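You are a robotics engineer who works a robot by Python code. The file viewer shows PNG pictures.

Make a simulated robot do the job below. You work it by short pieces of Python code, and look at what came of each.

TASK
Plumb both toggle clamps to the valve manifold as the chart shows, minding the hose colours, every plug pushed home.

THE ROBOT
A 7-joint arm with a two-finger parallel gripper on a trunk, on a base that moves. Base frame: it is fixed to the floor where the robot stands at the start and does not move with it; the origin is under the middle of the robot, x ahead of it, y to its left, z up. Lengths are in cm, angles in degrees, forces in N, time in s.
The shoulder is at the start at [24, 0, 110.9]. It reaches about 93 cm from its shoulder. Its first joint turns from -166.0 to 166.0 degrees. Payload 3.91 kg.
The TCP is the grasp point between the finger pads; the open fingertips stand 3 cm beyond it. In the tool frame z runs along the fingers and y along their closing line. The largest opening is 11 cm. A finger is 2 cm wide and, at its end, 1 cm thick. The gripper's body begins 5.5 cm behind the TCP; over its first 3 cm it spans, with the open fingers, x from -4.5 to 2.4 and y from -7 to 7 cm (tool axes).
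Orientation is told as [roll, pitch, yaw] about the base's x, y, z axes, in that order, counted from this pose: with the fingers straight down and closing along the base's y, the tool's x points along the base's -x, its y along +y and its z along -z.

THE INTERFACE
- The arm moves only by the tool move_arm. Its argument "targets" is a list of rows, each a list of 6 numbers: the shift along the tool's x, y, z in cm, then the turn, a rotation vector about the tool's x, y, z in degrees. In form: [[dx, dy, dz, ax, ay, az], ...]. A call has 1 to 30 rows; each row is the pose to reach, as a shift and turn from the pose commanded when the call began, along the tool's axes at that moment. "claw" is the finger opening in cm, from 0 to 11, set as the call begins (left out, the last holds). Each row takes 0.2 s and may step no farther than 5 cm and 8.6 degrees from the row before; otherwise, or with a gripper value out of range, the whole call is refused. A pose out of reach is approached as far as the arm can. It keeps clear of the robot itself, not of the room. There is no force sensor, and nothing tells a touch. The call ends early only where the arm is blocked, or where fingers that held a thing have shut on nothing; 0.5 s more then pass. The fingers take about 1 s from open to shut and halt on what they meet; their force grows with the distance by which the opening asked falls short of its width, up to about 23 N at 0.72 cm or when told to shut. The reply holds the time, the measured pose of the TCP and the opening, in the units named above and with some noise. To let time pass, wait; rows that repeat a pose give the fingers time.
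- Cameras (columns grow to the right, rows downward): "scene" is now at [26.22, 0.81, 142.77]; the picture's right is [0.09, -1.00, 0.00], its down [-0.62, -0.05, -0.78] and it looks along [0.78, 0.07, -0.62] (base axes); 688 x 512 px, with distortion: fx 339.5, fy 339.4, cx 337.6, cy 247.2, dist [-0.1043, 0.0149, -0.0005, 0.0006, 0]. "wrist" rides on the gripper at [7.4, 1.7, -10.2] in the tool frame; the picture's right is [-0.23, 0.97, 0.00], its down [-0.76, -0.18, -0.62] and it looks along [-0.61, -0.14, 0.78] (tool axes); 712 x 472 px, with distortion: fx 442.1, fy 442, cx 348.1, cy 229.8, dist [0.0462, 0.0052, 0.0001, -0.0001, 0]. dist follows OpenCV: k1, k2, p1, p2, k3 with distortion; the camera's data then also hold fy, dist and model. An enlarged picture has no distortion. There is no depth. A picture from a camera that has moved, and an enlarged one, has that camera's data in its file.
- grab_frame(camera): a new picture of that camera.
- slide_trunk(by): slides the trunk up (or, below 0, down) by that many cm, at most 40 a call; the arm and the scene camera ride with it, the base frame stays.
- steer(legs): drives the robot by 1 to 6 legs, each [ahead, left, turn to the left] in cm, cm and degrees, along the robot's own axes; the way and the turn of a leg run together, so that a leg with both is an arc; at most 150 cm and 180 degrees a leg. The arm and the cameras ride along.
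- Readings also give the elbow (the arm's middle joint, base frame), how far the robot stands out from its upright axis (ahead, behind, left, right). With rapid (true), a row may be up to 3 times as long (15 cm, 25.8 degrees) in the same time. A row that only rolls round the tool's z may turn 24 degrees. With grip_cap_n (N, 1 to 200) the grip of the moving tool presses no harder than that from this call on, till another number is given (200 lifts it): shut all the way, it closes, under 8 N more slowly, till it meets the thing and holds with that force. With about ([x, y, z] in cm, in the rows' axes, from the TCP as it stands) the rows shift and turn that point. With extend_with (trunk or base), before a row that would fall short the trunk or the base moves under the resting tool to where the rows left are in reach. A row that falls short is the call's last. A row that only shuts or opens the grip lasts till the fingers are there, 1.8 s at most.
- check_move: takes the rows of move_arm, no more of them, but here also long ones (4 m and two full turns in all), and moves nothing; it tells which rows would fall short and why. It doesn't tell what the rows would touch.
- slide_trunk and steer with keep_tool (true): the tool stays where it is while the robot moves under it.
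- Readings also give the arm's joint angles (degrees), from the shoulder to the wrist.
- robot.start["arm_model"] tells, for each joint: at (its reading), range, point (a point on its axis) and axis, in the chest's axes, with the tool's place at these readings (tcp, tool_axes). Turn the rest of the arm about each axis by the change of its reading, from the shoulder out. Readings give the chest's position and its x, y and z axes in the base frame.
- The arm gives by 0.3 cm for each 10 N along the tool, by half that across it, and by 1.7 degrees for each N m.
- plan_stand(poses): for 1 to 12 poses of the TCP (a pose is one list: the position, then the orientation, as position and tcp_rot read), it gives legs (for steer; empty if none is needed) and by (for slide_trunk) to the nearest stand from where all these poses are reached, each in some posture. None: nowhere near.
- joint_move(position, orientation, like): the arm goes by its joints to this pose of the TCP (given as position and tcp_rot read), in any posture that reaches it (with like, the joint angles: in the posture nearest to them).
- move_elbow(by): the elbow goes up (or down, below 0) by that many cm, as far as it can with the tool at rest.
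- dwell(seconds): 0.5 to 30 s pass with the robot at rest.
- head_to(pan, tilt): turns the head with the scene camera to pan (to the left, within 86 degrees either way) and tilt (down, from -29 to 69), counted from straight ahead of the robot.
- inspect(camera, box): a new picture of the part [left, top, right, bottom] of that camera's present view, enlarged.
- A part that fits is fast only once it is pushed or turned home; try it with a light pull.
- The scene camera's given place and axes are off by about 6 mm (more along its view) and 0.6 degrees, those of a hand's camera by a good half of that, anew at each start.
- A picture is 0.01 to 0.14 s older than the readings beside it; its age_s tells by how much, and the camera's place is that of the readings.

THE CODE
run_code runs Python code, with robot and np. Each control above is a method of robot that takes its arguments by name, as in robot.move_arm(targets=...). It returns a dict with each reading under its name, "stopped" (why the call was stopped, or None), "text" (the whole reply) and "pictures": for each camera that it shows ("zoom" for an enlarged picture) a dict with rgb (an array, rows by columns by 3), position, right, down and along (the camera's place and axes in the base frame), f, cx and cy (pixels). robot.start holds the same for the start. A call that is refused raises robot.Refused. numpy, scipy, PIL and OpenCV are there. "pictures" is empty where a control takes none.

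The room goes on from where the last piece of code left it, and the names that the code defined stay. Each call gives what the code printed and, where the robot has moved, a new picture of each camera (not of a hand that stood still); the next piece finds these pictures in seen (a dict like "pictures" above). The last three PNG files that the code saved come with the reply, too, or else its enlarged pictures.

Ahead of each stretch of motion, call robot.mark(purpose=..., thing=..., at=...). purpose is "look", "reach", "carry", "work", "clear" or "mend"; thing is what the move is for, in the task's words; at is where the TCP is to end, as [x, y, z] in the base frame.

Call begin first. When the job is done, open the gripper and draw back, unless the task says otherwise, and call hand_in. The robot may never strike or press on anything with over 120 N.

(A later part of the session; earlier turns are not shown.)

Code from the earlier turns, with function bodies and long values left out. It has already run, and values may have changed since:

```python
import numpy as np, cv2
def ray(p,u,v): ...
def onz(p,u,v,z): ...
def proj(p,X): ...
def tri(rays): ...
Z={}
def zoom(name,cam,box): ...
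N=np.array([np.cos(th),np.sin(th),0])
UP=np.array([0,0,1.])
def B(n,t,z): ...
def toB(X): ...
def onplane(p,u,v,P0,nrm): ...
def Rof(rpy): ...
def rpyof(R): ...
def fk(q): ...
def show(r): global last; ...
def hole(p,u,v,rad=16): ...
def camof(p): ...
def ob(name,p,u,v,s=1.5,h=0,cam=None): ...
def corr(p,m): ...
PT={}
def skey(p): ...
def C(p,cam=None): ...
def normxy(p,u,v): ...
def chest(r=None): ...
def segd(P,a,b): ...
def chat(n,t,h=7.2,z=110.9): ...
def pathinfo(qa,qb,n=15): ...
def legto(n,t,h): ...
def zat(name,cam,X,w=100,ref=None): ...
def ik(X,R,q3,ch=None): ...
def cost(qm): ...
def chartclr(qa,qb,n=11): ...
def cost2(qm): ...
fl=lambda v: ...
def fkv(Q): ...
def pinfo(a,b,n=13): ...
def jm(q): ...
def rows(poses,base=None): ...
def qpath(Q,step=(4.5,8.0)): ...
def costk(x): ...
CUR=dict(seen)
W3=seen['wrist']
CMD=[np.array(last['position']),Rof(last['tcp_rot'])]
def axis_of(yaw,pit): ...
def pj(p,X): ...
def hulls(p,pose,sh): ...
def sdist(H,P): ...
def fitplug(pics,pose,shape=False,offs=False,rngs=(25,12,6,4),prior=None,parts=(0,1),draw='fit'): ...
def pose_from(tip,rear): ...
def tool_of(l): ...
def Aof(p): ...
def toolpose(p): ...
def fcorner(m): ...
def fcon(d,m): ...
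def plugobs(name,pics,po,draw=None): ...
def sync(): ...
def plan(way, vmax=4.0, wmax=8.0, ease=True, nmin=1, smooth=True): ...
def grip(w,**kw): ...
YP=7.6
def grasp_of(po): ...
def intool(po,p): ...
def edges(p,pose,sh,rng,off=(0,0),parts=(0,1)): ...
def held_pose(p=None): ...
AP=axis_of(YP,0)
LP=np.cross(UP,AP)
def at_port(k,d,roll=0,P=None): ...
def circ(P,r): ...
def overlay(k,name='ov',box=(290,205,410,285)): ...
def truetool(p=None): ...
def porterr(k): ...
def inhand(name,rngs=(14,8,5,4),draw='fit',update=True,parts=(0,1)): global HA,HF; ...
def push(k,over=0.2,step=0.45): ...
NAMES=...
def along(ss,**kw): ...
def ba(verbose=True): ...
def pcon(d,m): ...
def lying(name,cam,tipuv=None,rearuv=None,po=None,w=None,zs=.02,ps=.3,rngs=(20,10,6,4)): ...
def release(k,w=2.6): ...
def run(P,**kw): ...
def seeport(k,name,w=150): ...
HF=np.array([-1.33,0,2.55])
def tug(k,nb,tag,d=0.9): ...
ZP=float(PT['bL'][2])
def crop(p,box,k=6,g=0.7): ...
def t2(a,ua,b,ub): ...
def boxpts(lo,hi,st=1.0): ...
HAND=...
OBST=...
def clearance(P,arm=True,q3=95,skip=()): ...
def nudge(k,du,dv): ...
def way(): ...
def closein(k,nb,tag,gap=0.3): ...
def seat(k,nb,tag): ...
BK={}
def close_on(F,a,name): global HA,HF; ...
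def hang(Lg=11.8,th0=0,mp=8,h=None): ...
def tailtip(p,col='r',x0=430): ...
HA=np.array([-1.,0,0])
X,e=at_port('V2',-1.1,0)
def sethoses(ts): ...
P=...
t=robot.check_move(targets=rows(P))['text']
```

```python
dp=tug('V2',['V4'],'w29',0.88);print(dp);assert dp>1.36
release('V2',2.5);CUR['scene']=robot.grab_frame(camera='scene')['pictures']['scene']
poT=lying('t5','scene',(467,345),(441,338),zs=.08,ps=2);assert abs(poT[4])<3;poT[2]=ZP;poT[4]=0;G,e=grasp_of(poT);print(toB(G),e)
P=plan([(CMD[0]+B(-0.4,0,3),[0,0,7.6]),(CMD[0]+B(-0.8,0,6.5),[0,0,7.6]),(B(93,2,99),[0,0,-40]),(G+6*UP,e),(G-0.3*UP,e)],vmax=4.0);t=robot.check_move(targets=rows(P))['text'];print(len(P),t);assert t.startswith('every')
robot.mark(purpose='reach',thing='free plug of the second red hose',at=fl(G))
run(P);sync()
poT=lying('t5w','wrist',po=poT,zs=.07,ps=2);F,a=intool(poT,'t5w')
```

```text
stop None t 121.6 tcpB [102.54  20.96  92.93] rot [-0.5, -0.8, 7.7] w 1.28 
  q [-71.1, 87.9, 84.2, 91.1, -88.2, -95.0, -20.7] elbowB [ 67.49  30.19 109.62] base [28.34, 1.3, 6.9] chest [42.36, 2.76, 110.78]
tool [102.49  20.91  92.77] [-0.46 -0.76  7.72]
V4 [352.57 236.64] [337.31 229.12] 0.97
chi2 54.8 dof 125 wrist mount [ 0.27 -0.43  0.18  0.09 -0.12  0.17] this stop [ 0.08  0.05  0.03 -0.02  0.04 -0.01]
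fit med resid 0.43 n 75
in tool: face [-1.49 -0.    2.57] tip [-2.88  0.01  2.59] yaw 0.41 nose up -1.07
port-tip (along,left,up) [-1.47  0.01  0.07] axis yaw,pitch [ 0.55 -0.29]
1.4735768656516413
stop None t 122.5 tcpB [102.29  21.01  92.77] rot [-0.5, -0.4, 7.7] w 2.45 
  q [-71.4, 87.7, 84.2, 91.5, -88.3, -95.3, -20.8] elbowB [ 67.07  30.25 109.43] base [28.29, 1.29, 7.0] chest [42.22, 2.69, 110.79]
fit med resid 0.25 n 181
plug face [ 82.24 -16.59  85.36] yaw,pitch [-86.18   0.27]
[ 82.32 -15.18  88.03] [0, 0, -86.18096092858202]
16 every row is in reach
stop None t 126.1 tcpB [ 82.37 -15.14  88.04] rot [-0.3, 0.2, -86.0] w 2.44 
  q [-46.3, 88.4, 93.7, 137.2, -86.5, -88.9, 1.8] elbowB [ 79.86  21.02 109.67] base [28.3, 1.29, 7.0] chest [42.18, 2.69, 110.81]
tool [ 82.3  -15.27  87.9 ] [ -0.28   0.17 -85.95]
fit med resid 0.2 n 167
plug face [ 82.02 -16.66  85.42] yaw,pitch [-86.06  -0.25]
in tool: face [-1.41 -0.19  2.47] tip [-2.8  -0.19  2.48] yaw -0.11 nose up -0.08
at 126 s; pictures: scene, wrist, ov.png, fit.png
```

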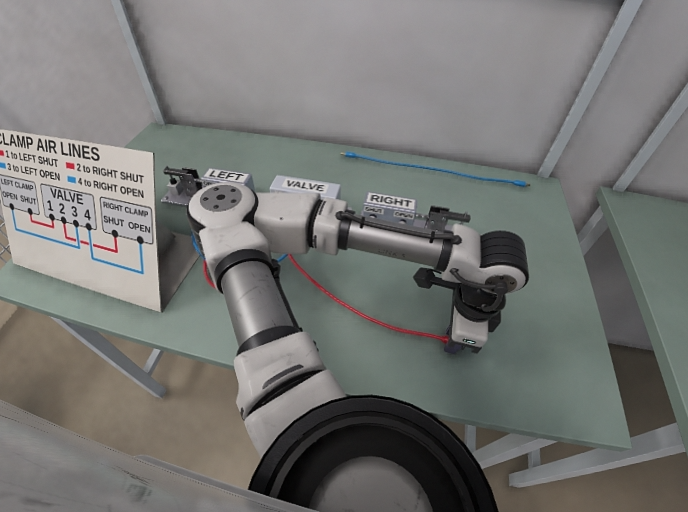

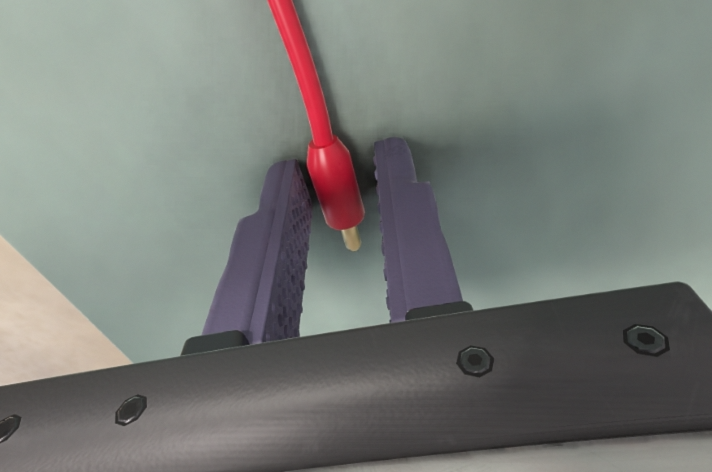

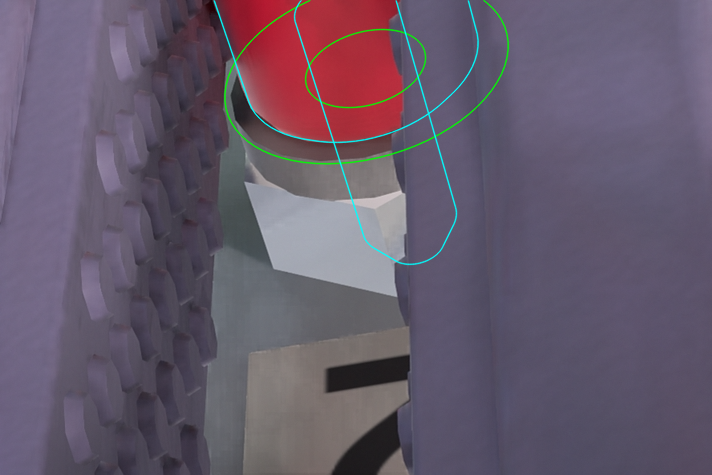

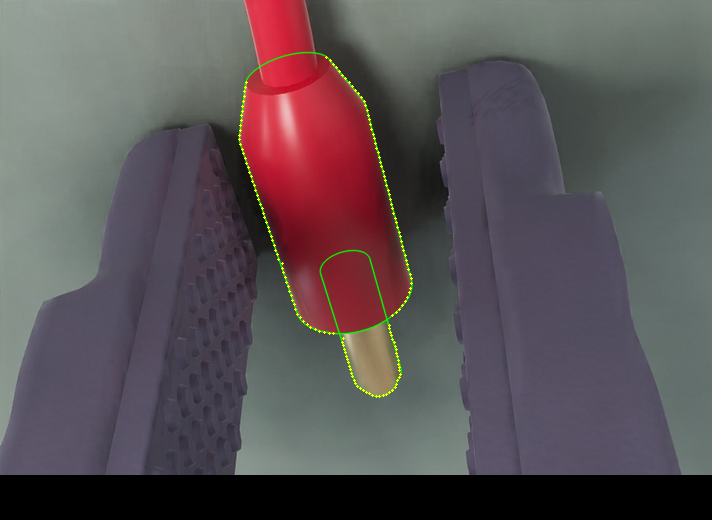

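```python
close_on(F,a,'h30')
assert abs(HA[1])<0.02 and abs(HA[2])<0.04 and HF[2]<2.76
def carry2(k,what):
    global HA
    HA=np.array([-1.,0,0]);X,e=at_port(k,-1.1,0);e0=float(rpyof(CMD[1])[2]);tk=toB(X)[1]
    P=plan([(CMD[0]+B(0,0.7,3.5),[0,0,e0]),(CMD[0]+B(3,3,5.5),[0,0,e0+18]),(B(94,tk-5,93.4),[0,0,-10]),(X-2.5*AP+.15*UP,e),(X+.15*UP,e)],vmax=2.7,wmax=7)
    P=[(CMD[0]+.4*(P[0][0]-CMD[0]),CMD[1])]+P;t=robot.check_move(targets=rows(P))['text'];print(len(P),t);assert t.startswith('every')
    robot.mark(purpose='carry',thing=what+' hose plug to '+NAMES[k],at=fl(at_port(k,1.4)[0]))
    run(P);sync()
carry2('RS','red')
seeport('RO','w31a');seeport('V4','w31c');ba(['RS'])
inhand('h31');porterr('RS');overlay('RS')
```

```text
stop None t 126.9 tcpB [ 82.51 -15.23  87.93] rot [-0.1, 0.1, -86.2] w 1.27 
  q [-46.4, 88.3, 93.6, 137.3, -86.3, -88.9, 2.1] elbowB [ 79.86  21.02 109.67] base [28.31, 1.29, 7.0] chest [42.21, 2.7, 110.79]
tool [ 82.4 -15.2  88. ] [ -0.11  -0.02 -86.15]
fit med resid 0.61 n 95
in tool: face [-1.44  0.03  2.46] tip [-2.83  0.06  2.41] yaw 1.24 nose up 1.97
Traceback (most recent call last):
  File "code73", line 3, in <module>
    assert abs(HA[1])<0.02 and abs(HA[2])<0.04 and HF[2]<2.76
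           ^^^^^^^^^^^^^^^^^^^^^^^^^^^^^^^^^^^^^^^^^^^^^^^^^^
AssertionError
at 127 s; pictures: scene, wrist, fit0.png
```

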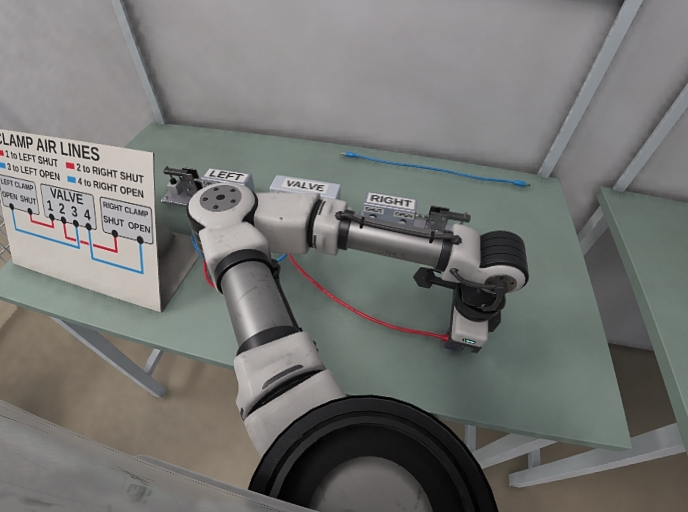

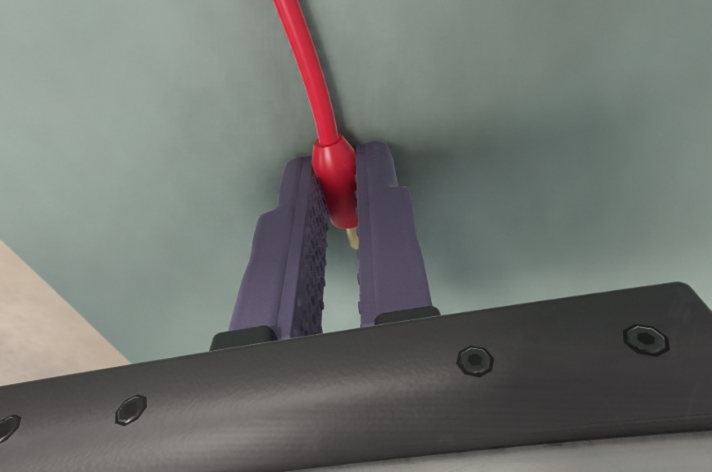

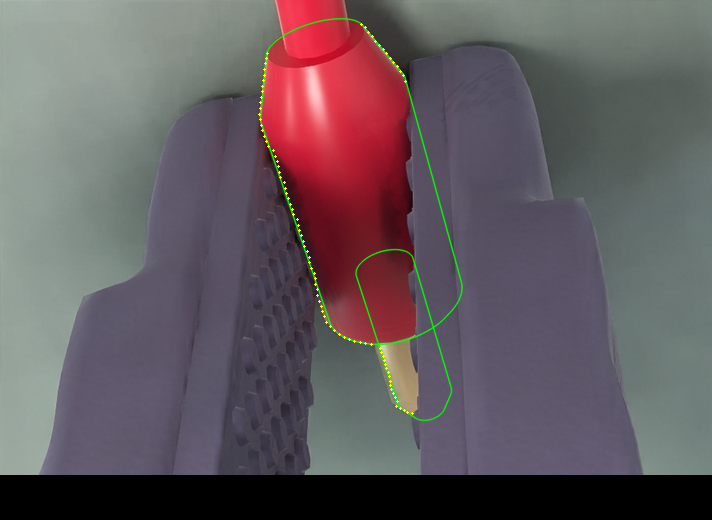

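```python
HF=np.array([-1.45,0,2.5])
def carry2(k,what):
    global HA
    HA=np.array([-1.,0,0]);X,e=at_port(k,-1.1,0);e0=float(rpyof(CMD[1])[2]);tk=toB(X)[1]
    P=plan([(CMD[0]+B(0,0.7,3.5),[0,0,e0]),(CMD[0]+B(3,3,5.5),[0,0,e0+18]),(B(94,tk-5,93.4),[0,0,-10]),(X-2.5*AP+.15*UP,e),(X+.15*UP,e)],vmax=2.7,wmax=7)
    P=[(CMD[0]+.4*(P[0][0]-CMD[0]),CMD[1])]+P;t=robot.check_move(targets=rows(P))['text'];print(len(P),t);assert t.startswith('every')
    robot.mark(purpose='carry',thing=what+' hose plug to '+NAMES[k],at=fl(at_port(k,1.4)[0]))
    run(P);sync()
carry2('RS','red')
seeport('RO','w31a');seeport('V4','w31c');ba(['RS'])
inhand('h31');porterr('RS');overlay('RS')
```

```text
18 every row is in reach
stop None t 130.9 tcpB [100.11   3.4   92.51] rot [-0.1, 0.4, 7.7] w 1.27 
  q [-61.3, 92.1, 87.9, 107.4, -92.9, -91.5, -47.0] elbowB [ 72.83  26.95 112.43] base [28.3, 1.29, 7.0] chest [42.3, 2.73, 110.52]
tool [99.96  3.39 92.52] [0.04 0.27 7.68]
RO [353.05 236.9 ] [350.31 235.65] 1.0
V4 [502.23 239.77] [501.13 237.54] 0.98
chi2 54.9 dof 129 wrist mount [ 0.27 -0.43  0.18  0.11 -0.12  0.18] this stop [ 0.01  0.01  0.01 -0.    0.01  0.01]
RS [104.13   3.39  90.28] [0.04 0.04 0.08]
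fit med resid 0.42 n 96
in tool: face [-1.43 -0.02  2.5 ] tip [-2.82 -0.03  2.5 ] yaw -0.39 nose up -0.06
port-tip (along,left,up) [ 1.34 -0.01  0.27] axis yaw,pitch [-0.32 -0.32]
at 131 s; pictures: scene, wrist, fit.png, ov.png
```

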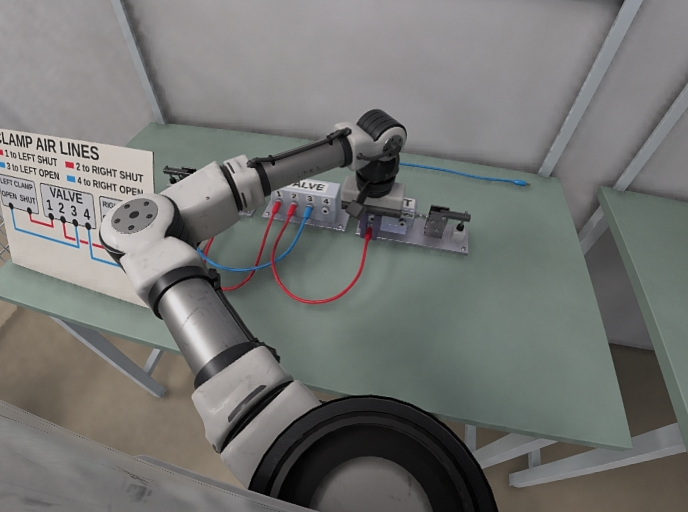

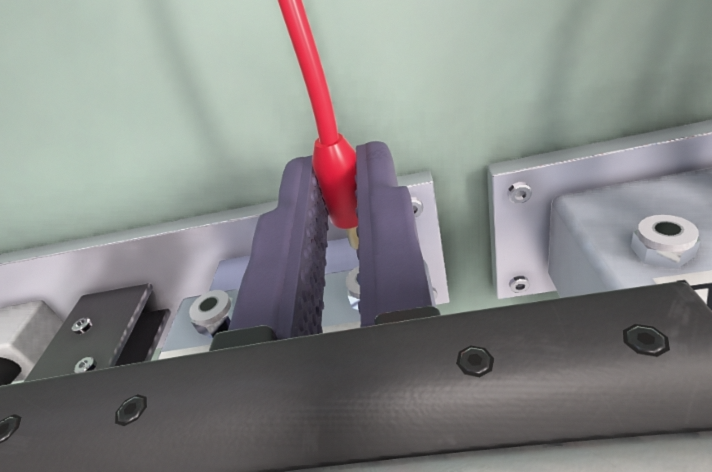

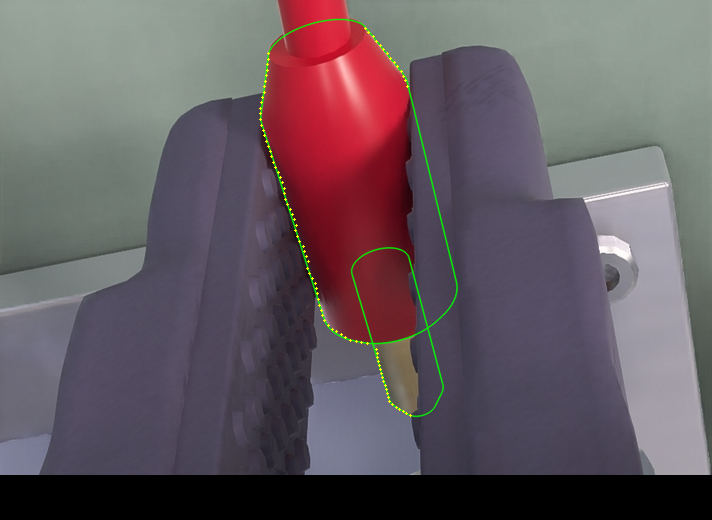

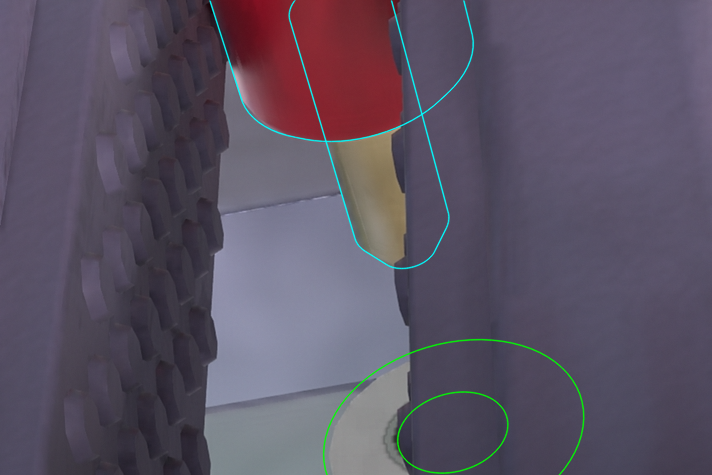

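```python
print(seat('RS',['RO','V4'],'w32'))
```

```text
port-tip (along,left,up) [ 1.34 -0.01  0.27] axis yaw,pitch [-0.32 -0.32]
cmd [103.49   3.41  92.8 ]
stop None t 132.8 tcpB [102.91   3.37  92.85] rot [0.1, 1.7, 7.6] w 1.27 
  q [-57.0, 92.0, 88.5, 100.0, -93.4, -92.4, -43.8] elbowB [ 74.99  25.82 112.3 ] base [28.28, 1.29, 7.0] chest [42.15, 2.81, 111.05]
tool [102.73   3.48  92.88] [0.14 1.53 7.57]
RO [354.05 236.84] [362.32 228.52] 0.98
V4 [544.59 240.4 ] [563.69 227.38] 0.98
chi2 58.2 dof 133 wrist mount [ 0.27 -0.43  0.2   0.11 -0.13  0.18] this stop [-0.06  0.06  0.04 -0.02 -0.03  0.02]
fit med resid 0.59 n 76
in tool: face [-1.41  0.01  2.51] tip [-2.8   0.02  2.57] yaw 0.36 nose up -2.6
port-tip (along,left,up) [-1.39 -0.03  0.04] axis yaw,pitch [ 0.3  -4.11]
1.388097744716957
at 133 s; pictures: scene, wrist, ov.png
```

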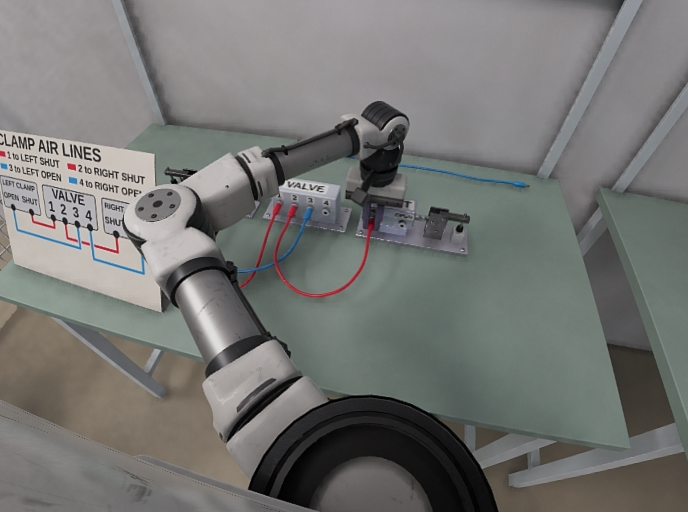

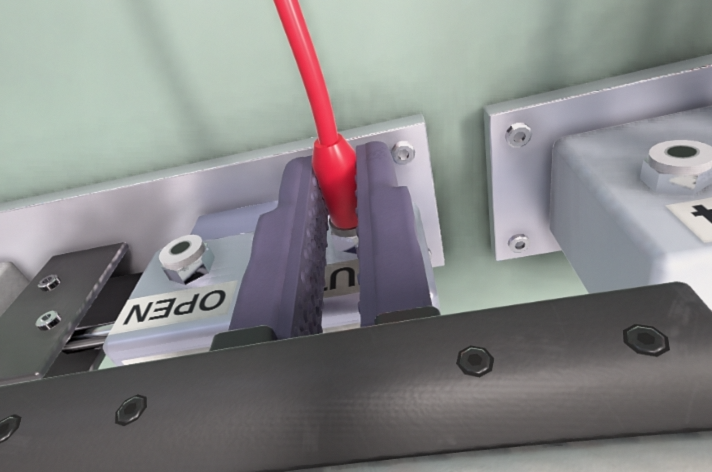

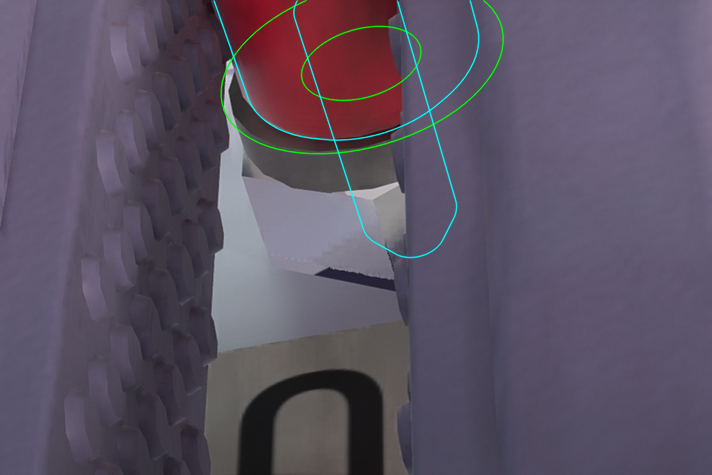

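```python
dp=tug('RS',['RO','V4'],'w33',0.88);print(dp)
Xt,Rt=toolpose(W3)
for uv,x in [((139,195),-2.3),((312,268),2.3),((318,313),2.4),((163,285),-2.4)]:
    print(Rt.T@(onplane(C('g3'),*uv,Xt+Rt@[x,0,0],Rt[:,0])-Xt),Rt.T@(onplane(C('g3'),*uv,Xt+Rt@[0,0,-5.5],Rt[:,2])-Xt))
wf=dict(W3);wf.update({k:Z['t4w'][k] for k in('position','right','down','along')});wf['_cam']='wrist'
print('table back edge',[toB(onz(C(wf),*uv,84.8)) for uv in[(127,10),(232,212)]])
poT=BK['bL'].copy();poT[2]=ZP;poT[4]=0;G,e=grasp_of(poT);print(toB(G),e)
```

```text
stop None t 133.4 tcpB [102.89   3.37  92.81] rot [0.0, 0.6, 7.6] w 1.27 
  q [-57.8, 91.9, 88.2, 101.3, -92.7, -91.8, -44.3] elbowB [ 74.5   25.79 112.18] base [28.34, 1.29, 6.9] chest [42.43, 2.67, 110.99]
tool [102.79   3.31  92.71] [0.01 0.64 7.59]
RO [354.79 238.75] [351.57 232.08] 0.96
V4 [595.46 242.87] [567.36 236.98] 0.95
chi2 64.7 dof 137 wrist mount [ 0.26 -0.42  0.19  0.15 -0.12  0.21] this stop [ 0.06  0.04 -0.11 -0.01  0.03  0.04]
fit med resid 0.44 n 76
in tool: face [-1.38  0.01  2.49] tip [-2.77  0.01  2.55] yaw 0.14 nose up -2.78
port-tip (along,left,up) [-1.39 -0.01  0.03] axis yaw,pitch [ 0.13 -3.4 ]
1.3895625998472318
[-2.3   5.24 -9.56] [-4.47  2.46 -5.5 ]
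[ 2.3   5.14 -7.33] [ 1.62  3.96 -5.5 ]
[ 2.4   5.6  -5.75] [ 2.31  5.44 -5.5 ]
[-2.4   5.52 -5.6 ] [-2.45  5.46 -5.5 ]
table back edge [array([138.92,  27.76,  84.8 ]), array([138.81,  41.28,  84.8 ])]
[133.24  14.09  88.03] [0, 0, 95.8290221229303]
at 133 s; pictures: scene, wrist, ov.png
```

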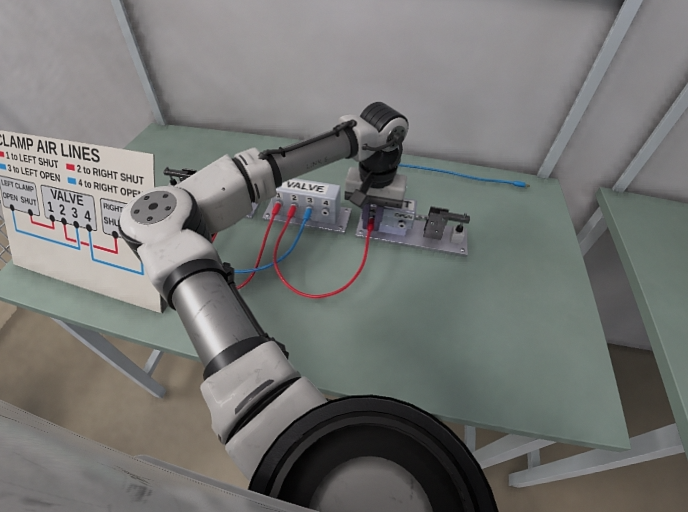

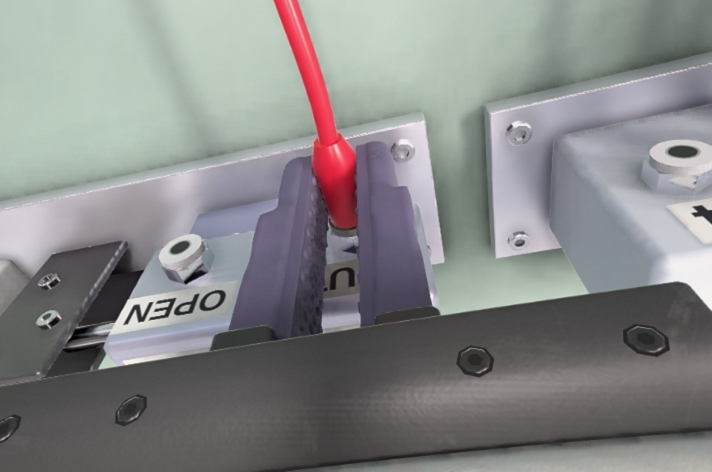

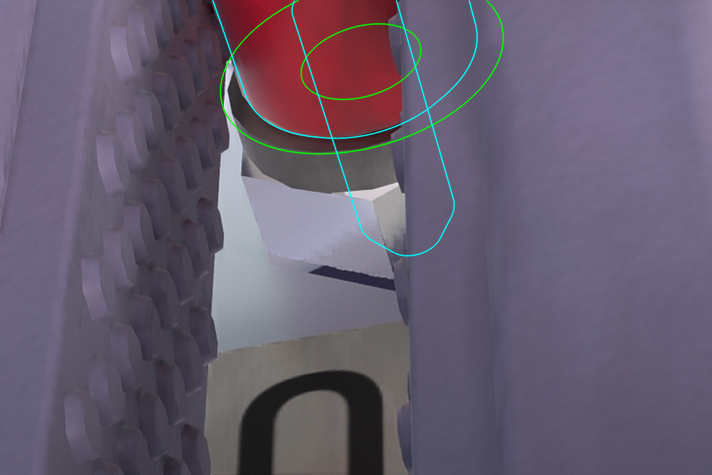

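```python
release('RS',3.0);sync()
seeport('RO','w34a');seeport('V4','w34c');ba(False)
def seated(k,name,cam='wrist',w=200,draw='fit'):
    zat(name,cam,PT[k]-1.0*AP,w)
    po,_,_=fitplug([name],np.r_[PT[k],YP,0],rngs=(14,8,5,4) if cam=='wrist' else (8,5,4),parts=(0,),prior=lambda po:np.array([((po[:3]-PT[k])@LP)/.05,(po[2]-PT[k][2])/.01]),draw=draw)
    d=po[:3]-PT[k];print(k,'face-collar (along,left,up)',np.array([d@AP,d@LP,d[2]]),'yaw,pitch',po[3:]-[YP,0])
seated('RS','st34')
```

```text
stop None t 134.2 tcpB [102.75   3.37  92.89] rot [0.0, 0.5, 7.6] w 2.95 
  q [-58.0, 91.9, 88.1, 101.5, -92.6, -91.8, -44.4] elbowB [ 74.68  25.95 112.7 ] base [28.3, 1.29, 7.0] chest [42.38, 2.68, 111.0]
tool [102.6    3.35  92.95] [-0.02  0.47  7.54]
RO [352.59 239.89] [344.06 238.83] 0.98
V4 [558.3  242.91] [551.49 241.73] 0.98
chi2 65.5 dof 141 wrist mount [ 0.27 -0.41  0.19  0.16 -0.12  0.21] this stop [ 0.04  0.01  0.02 -0.    0.02 -0.01]
fit med resid 0.55 n 123
RS face-collar (along,left,up) [ 0.08 -0.02 -0.01] yaw,pitch [0.16 0.03]
at 134 s; pictures: scene, wrist, fit.png
```

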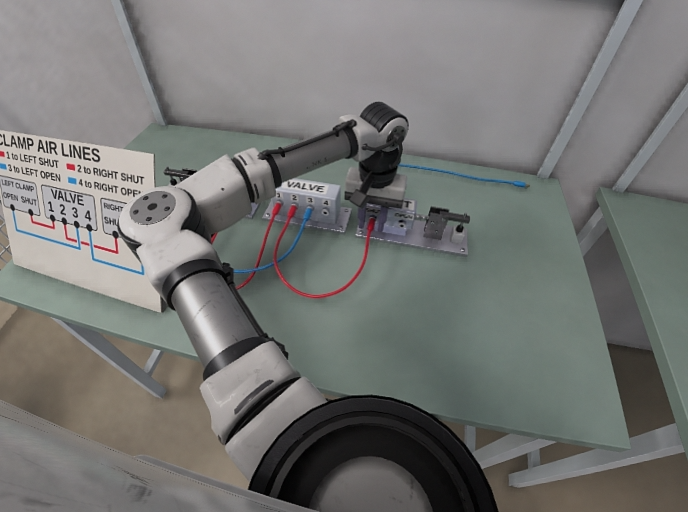

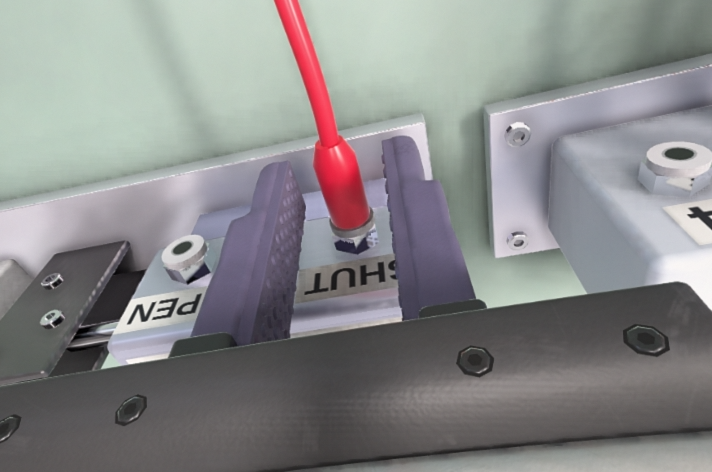

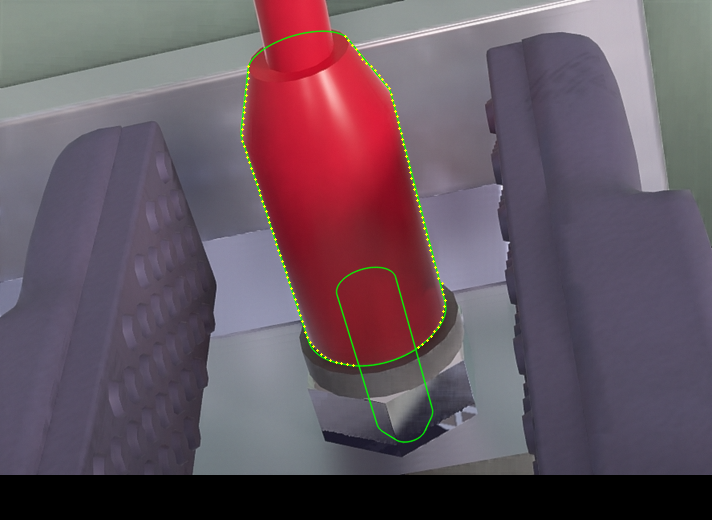

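```python
c_,Rc=chest();sh=c_+Rc@[10,0,0];print(toB(sh));leg=[14.,0,0];dB=Rc@[14,0,0]
P=plan([(CMD[0]+B(-0.6,0,5.5),[0,0,8]),(CMD[0]+B(1,2,8.5),[0,0,30]),(G-dB+B(-1.5,0,12.5),e)],vmax=4.2);t=robot.check_move(targets=rows(P+[(G-dB,Rof(e))]))['text'];print(len(P),t);clearance(P,skip=('plug',),q3=90)
assert t.startswith('every')
robot.mark(purpose='reach',thing='left plug of the rear blue hose',at=fl(G))
run(P);show(robot.steer(legs=[leg]));sync()
poT=lying('t6w','wrist',po=poT,zs=.05)
```

```text
[ 52.38  -2.69 111.  ]
14 every row is in reach
{('fing', 'right'): (1.6, 0), 'forearm': (20.7, 0), ('fing', 'valve'): (3.4, 8)}
stop None t 137.5 tcpB [117.77  14.24 100.75] rot [0.0, 0.1, 95.7] w 2.95 
  q [-39.4, 98.9, 88.6, 48.8, -95.9, -96.9, -98.8] elbowB [ 82.29  16.99 116.52] base [28.3, 1.29, 7.0] chest [42.27, 2.74, 110.71]
stop None t 139.1 tcpB [132.31  13.48 100.57] rot [0.0, 0.1, 95.3] w 2.95 
  q [-39.4, 98.9, 88.6, 48.9, -95.9, -96.8, -98.8] elbowB [ 96.53  16.59 116.63] base [42.34, 2.74, 6.7] chest [56.4, 4.32, 110.84]
tool [132.11  13.38 100.53] [ 0.09  0.07 95.33]
fit med resid 0.24 n 179
plug face [133.23  15.51  85.48] yaw,pitch [96.22 -0.31]
at 139 s; pictures: scene, wrist, fit.png
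```

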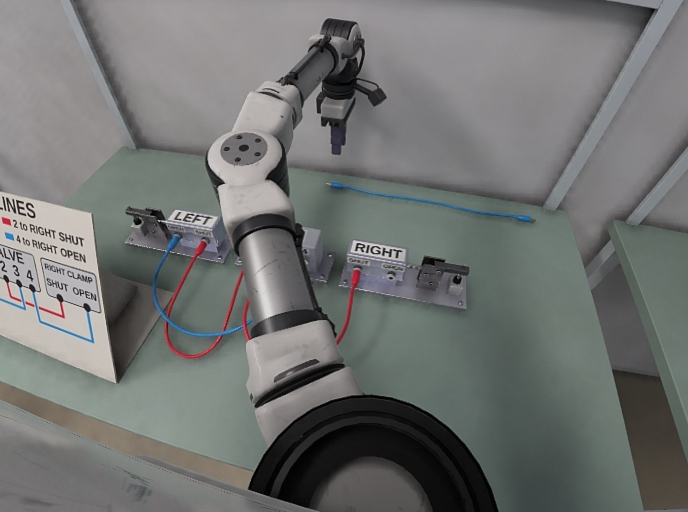

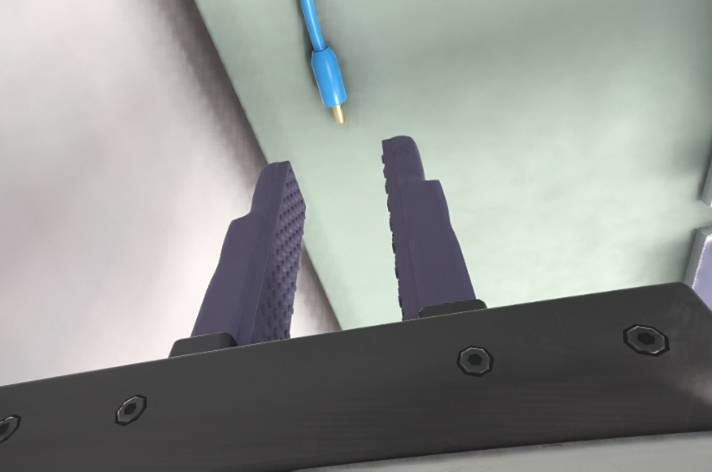

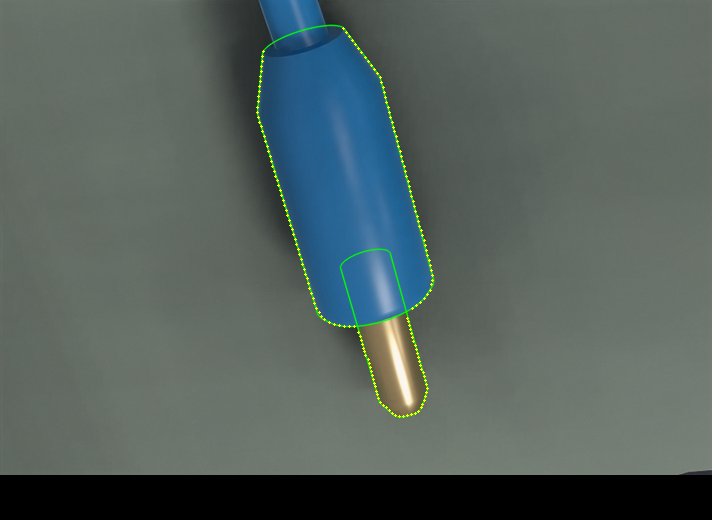

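```python
poT[2]=ZP;poT[4]=0;G,e=grasp_of(poT)
run(plan([(G+5*UP,e),(G-0.2*UP-0.1*N,e)],vmax=3.0));sync()
poT=lying('t6x','wrist',po=poT,zs=.07);F,a=intool(poT,'t6x');close_on(F,a,'h35')
```

```text
stop None t 140.6 tcpB [133.16  14.02  87.97] rot [-0.4, 0.0, 96.4] w 2.94 
  q [-38.9, 89.1, 92.6, 47.9, -91.0, -87.2, -98.9] elbowB [ 96.97  16.64 110.24] base [42.39, 2.75, 6.7] chest [56.41, 4.32, 110.83]
tool [133.1   14.05  88.05] [-0.29 -0.09 96.36]
fit med resid 0.23 n 167
plug face [133.3   15.66  85.54] yaw,pitch [96.19 -0.2 ]
in tool: face [-1.6  -0.16  2.51] tip [-2.99 -0.17  2.52] yaw -0.17 nose up -0.28
stop None t 141.3 tcpB [133.42  14.2   87.99] rot [-0.3, 0.0, 96.0] w 2.95 
  q [-38.3, 89.0, 92.5, 46.4, -90.9, -87.2, -97.5] elbowB [ 97.22  16.21 110.11] base [42.39, 2.75, 6.7] chest [56.41, 4.33, 110.83]
stop None t 142.2 tcpB [133.41  14.2   87.99] rot [-0.3, 0.0, 96.0] w 1.27 
  q [-38.3, 89.0, 92.5, 46.4, -90.9, -87.2, -97.5] elbowB [ 97.22  16.21 110.11] base [42.39, 2.75, 6.7] chest [56.41, 4.32, 110.83]
tool [133.38  14.36  87.97] [-0.19 -0.13 95.97]
fit med resid 0.38 n 98
in tool: face [-1.35 -0.01  2.51] tip [-2.74 -0.01  2.5 ] yaw 0.11 nose up 0.08
at 142 s; pictures: scene, wrist, fit.png, fit0.png
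```

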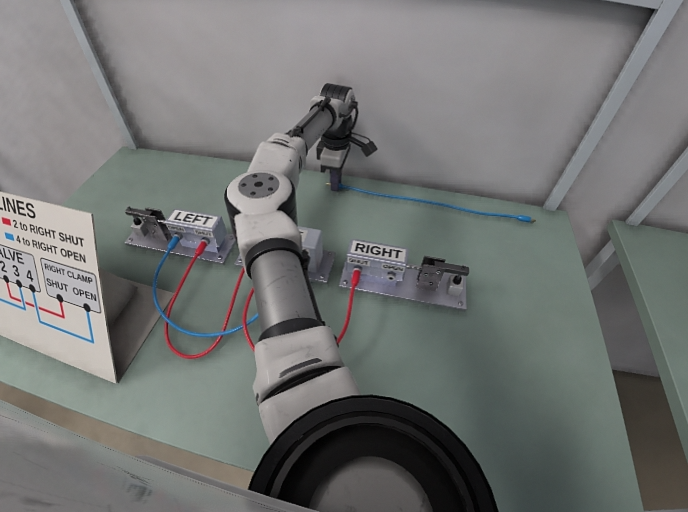

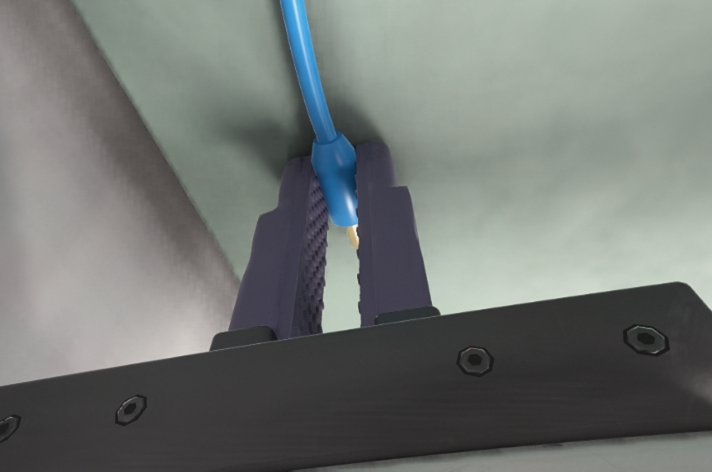

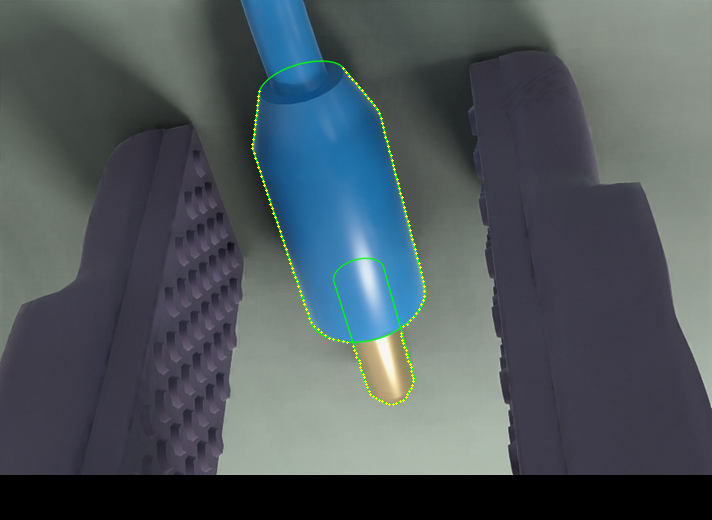

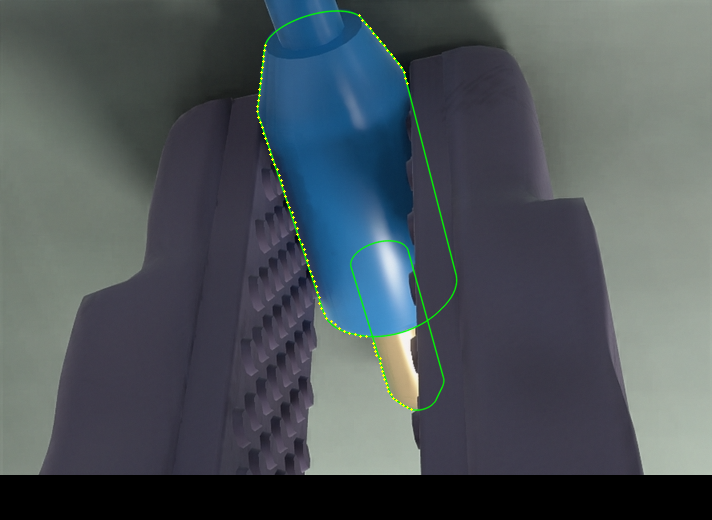

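```python
HA=np.array([-1.,0,0])
WAY=[(CMD[0]+B(-0.6,-0.3,6),[0,0,96]),(B(128,7,112),[-9,0,94]),(B(119,-14,125.5),[-18,0,88])]
P=plan(WAY,vmax=3.4);P=[(CMD[0]+.35*(P[0][0]-CMD[0]),CMD[1])]+P;t=robot.check_move(targets=rows(P))['text'];print(len(P),t);assert t.startswith('every')
robot.mark(purpose='carry',thing='rear blue hose plug to valve port 4',at=fl(at_port('V4',1.4)[0]))
run(P);sync();inhand('h36',update=False)
uv=tailtip(CUR['scene'],'b');print(uv,toB(onz(C(CUR['scene']),*uv,86)))
```

```text
18 every row is in reach
stop None t 146.3 tcpB [119.23 -13.93 125.67] rot [-18.0, 0.4, 88.1] w 1.27 
  q [-37.2, 117.9, 66.3, 83.3, -103.9, -101.5, -135.5] elbowB [ 93.84  12.99 128.81] base [42.39, 2.75, 6.7] chest [56.4, 4.32, 110.86]
tool [119.09 -14.15 125.58] [-18.     0.23  88.12]
fit med resid 0.42 n 99
in tool: face [-1.39 -0.02  2.55] tip [-2.78 -0.02  2.55] yaw 0.07 nose up 0.13
(np.float64(544.4705882352941), np.float64(235.8235294117647)) [127.2  -36.94  86.  ]
at 146 s; pictures: scene, wrist, fit.png
```

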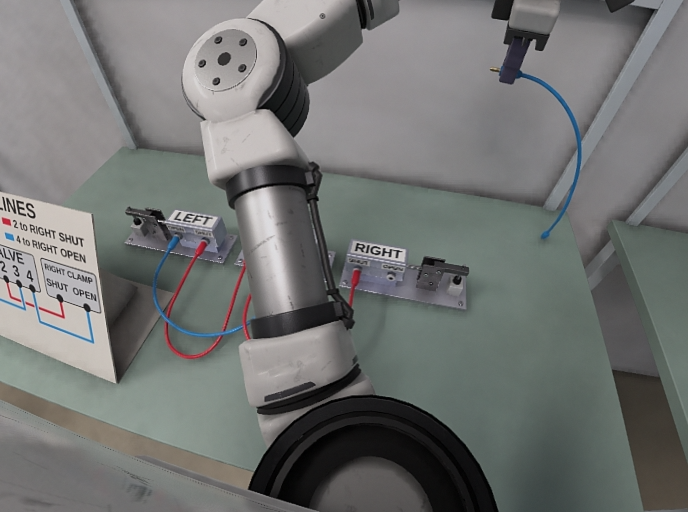

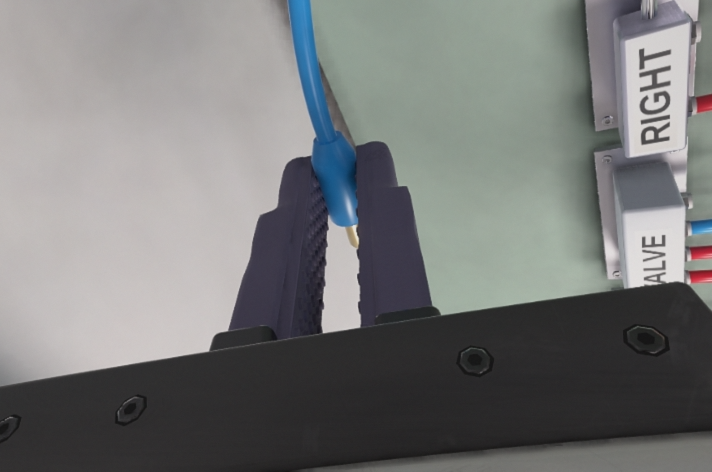

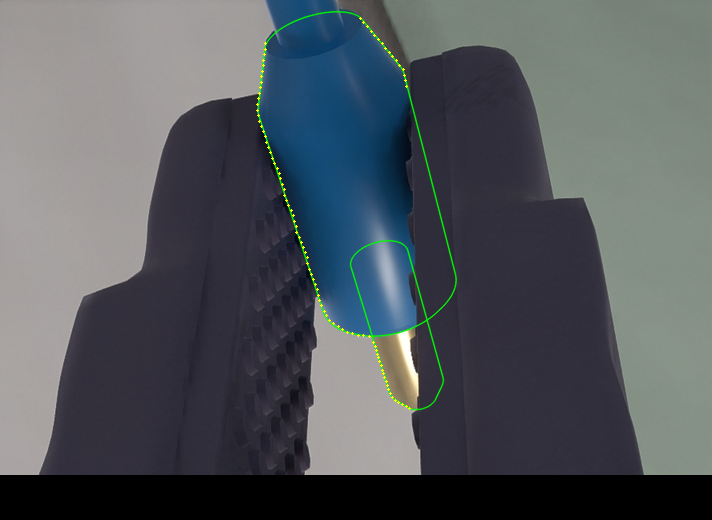

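```python
show(robot.steer(legs=[[-14,0,0]]));sync()
P=plan([(B(88,-12,126.5),[-20,0,84])],vmax=2.6);t=robot.check_move(targets=rows(P))['text'];print(len(P),t);assert t.startswith('every')
run(P);sync()
uv=tailtip(CUR['scene'],'b');print(uv,toB(onz(C(CUR['scene']),*uv,86)))
```

```text
stop None t 148.3 tcpB [105.5  -14.25 125.55] rot [-18.0, 0.5, 87.6] w 1.27 
  q [-37.2, 117.9, 66.4, 83.3, -103.9, -101.5, -135.4] elbowB [ 80.02  12.72 128.89] base [29.11, 0.88, 6.2] chest [42.92, 2.82, 110.82]
tool [105.32 -14.33 125.43] [-17.94   0.25  87.77]
9 every row is in reach
stop None t 150.7 tcpB [ 88.13 -12.02 126.59] rot [-20.1, 0.2, 83.9] w 1.27 
  q [-55.0, 116.7, 45.9, 112.7, -116.6, -104.4, -150.2] elbowB [ 73.41  20.77 129.2 ] base [29.07, 0.88, 6.2] chest [42.87, 2.82, 110.77]
tool [ 88.14 -12.   126.48] [-20.01   0.01  83.84]
(np.float64(545.695652173913), np.float64(303.8695652173913)) [ 94.04 -34.35  86.  ]
at 151 s; pictures: scene, wrist
```

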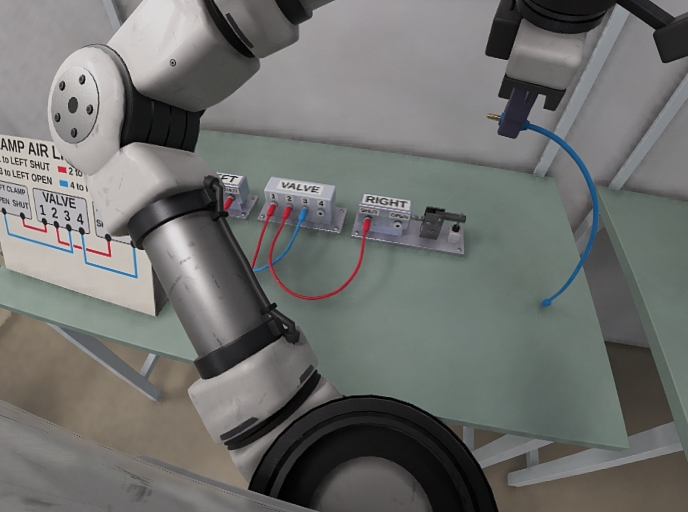

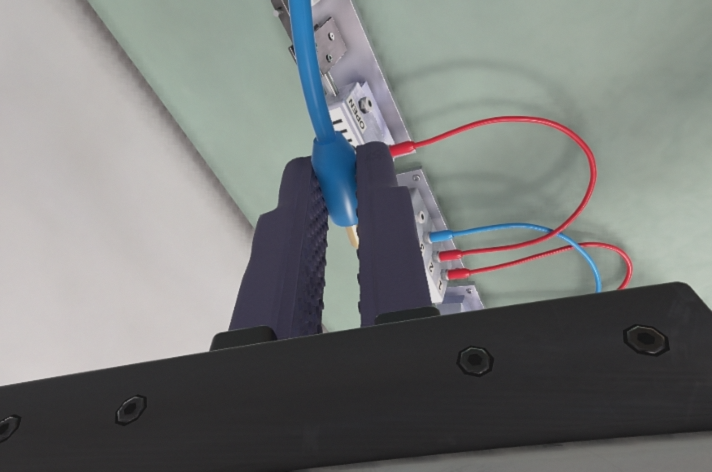

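```python
X,e=at_port('V4',-1.1,0);sethoses((41.4,35,24.6,21,17.4,3.4))
P=plan([(B(90,-3,117),[-12,0,88]),(B(96,9,104),[-4,0,84]),(X+B(-.7,-.5,6),[0,0,48]),(X+B(-.5,0,3.6),[0,0,7.6]),(X+B(-.3,0,0.6),e),(X,e)],vmax=2.8,wmax=7.5);t=robot.check_move(targets=rows(P))['text'];print(len(P),t);assert t.startswith('every');clearance(P,arm=False)
run(P);sync()
seeport('RO','w37c');ba(['V4']);inhand('h37');porterr('V4');overlay('V4')
```

```text
24 every row is in reach
{('plug', 'valve'): (2.0, 23), ('fing', 'valve'): (3.7, 23), ('fing', 'hoses'): (1.2, 22), ('plug', 'hoses'): (2.2, 22)}
stop None t 156.1 tcpB [100.18  13.87  92.74] rot [-0.1, 0.1, 7.6] w 1.27 
  q [-71.8, 87.1, 84.1, 103.3, -88.6, -96.4, -32.7] elbowB [ 68.12  29.92 109.39] base [29.07, 0.88, 6.2] chest [42.92, 2.78, 110.9]
tool [100.15  13.75  92.81] [0.03 0.14 7.6 ]
RO not in view
chi2 65.5 dof 141 wrist mount [ 0.27 -0.41  0.19  0.16 -0.12  0.21] this stop None
V4 [104.05  13.79  90.28] [0.04 0.03 0.08]
fit med resid 0.4 n 97
in tool: face [-1.37 -0.    2.52] tip [-2.76  0.01  2.51] yaw 0.66 nose up 0.51
port-tip (along,left,up) [ 1.15 -0.   -0.01] axis yaw,pitch [0.65 0.37]
at 156 s; pictures: scene, wrist, fit.png, ov.png
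```

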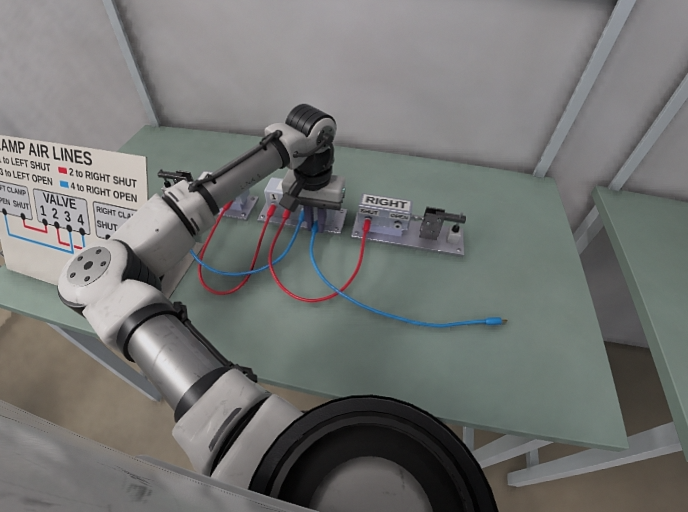

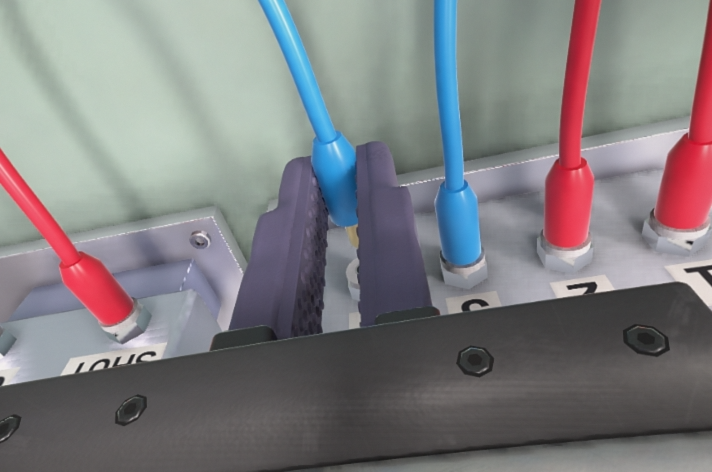

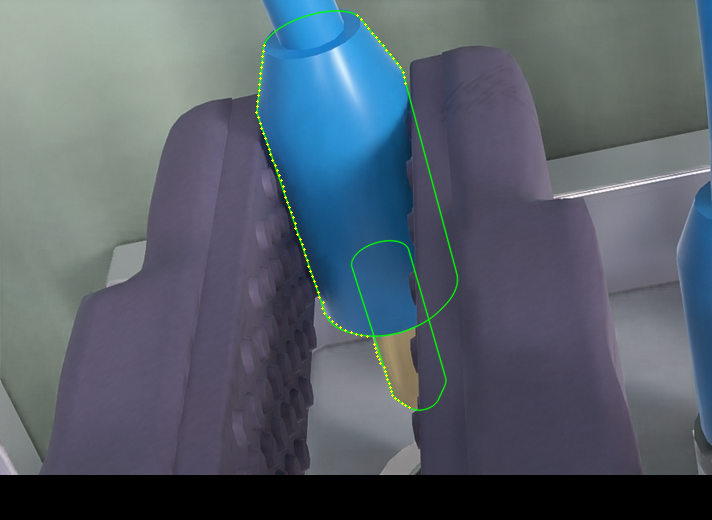

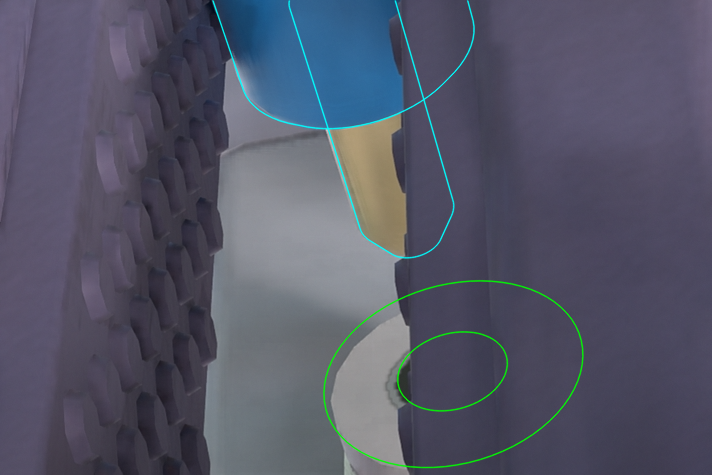

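```python
nudge('V4',-1,9)
print(seat('V4',[],'w38'))
```

```text
chi2 66.3 dof 143 wrist mount [ 0.27 -0.42  0.19  0.15 -0.13  0.21] this stop [ 0.   -0.05  0.    0.02  0.   -0.  ]
port-tip (along,left,up) [ 1.19 -0.01  0.03] axis yaw,pitch [0.65 0.35]
cmd [103.53  13.76  92.84]
stop None t 157.7 tcpB [102.98  13.82  92.84] rot [-0.2, 1.4, 7.3] w 1.27 
  q [-67.2, 88.7, 84.5, 96.0, -90.2, -96.7, -30.0] elbowB [ 70.48  28.81 110.02] base [29.06, 0.87, 6.2] chest [42.74, 2.66, 110.24]
tool [102.83  13.71  92.84] [-0.21  1.42  7.38]
chi2 66.3 dof 143 wrist mount [ 0.27 -0.42  0.19  0.15 -0.13  0.21] this stop None
fit med resid 0.43 n 78
in tool: face [-1.36 -0.01  2.52] tip [-2.75 -0.    2.54] yaw 0.22 nose up -0.49
port-tip (along,left,up) [-1.45  0.09  0.05] axis yaw,pitch [-0.01 -1.91]
1.4541710955299623
at 158 s; pictures: scene, wrist, ov.png
```

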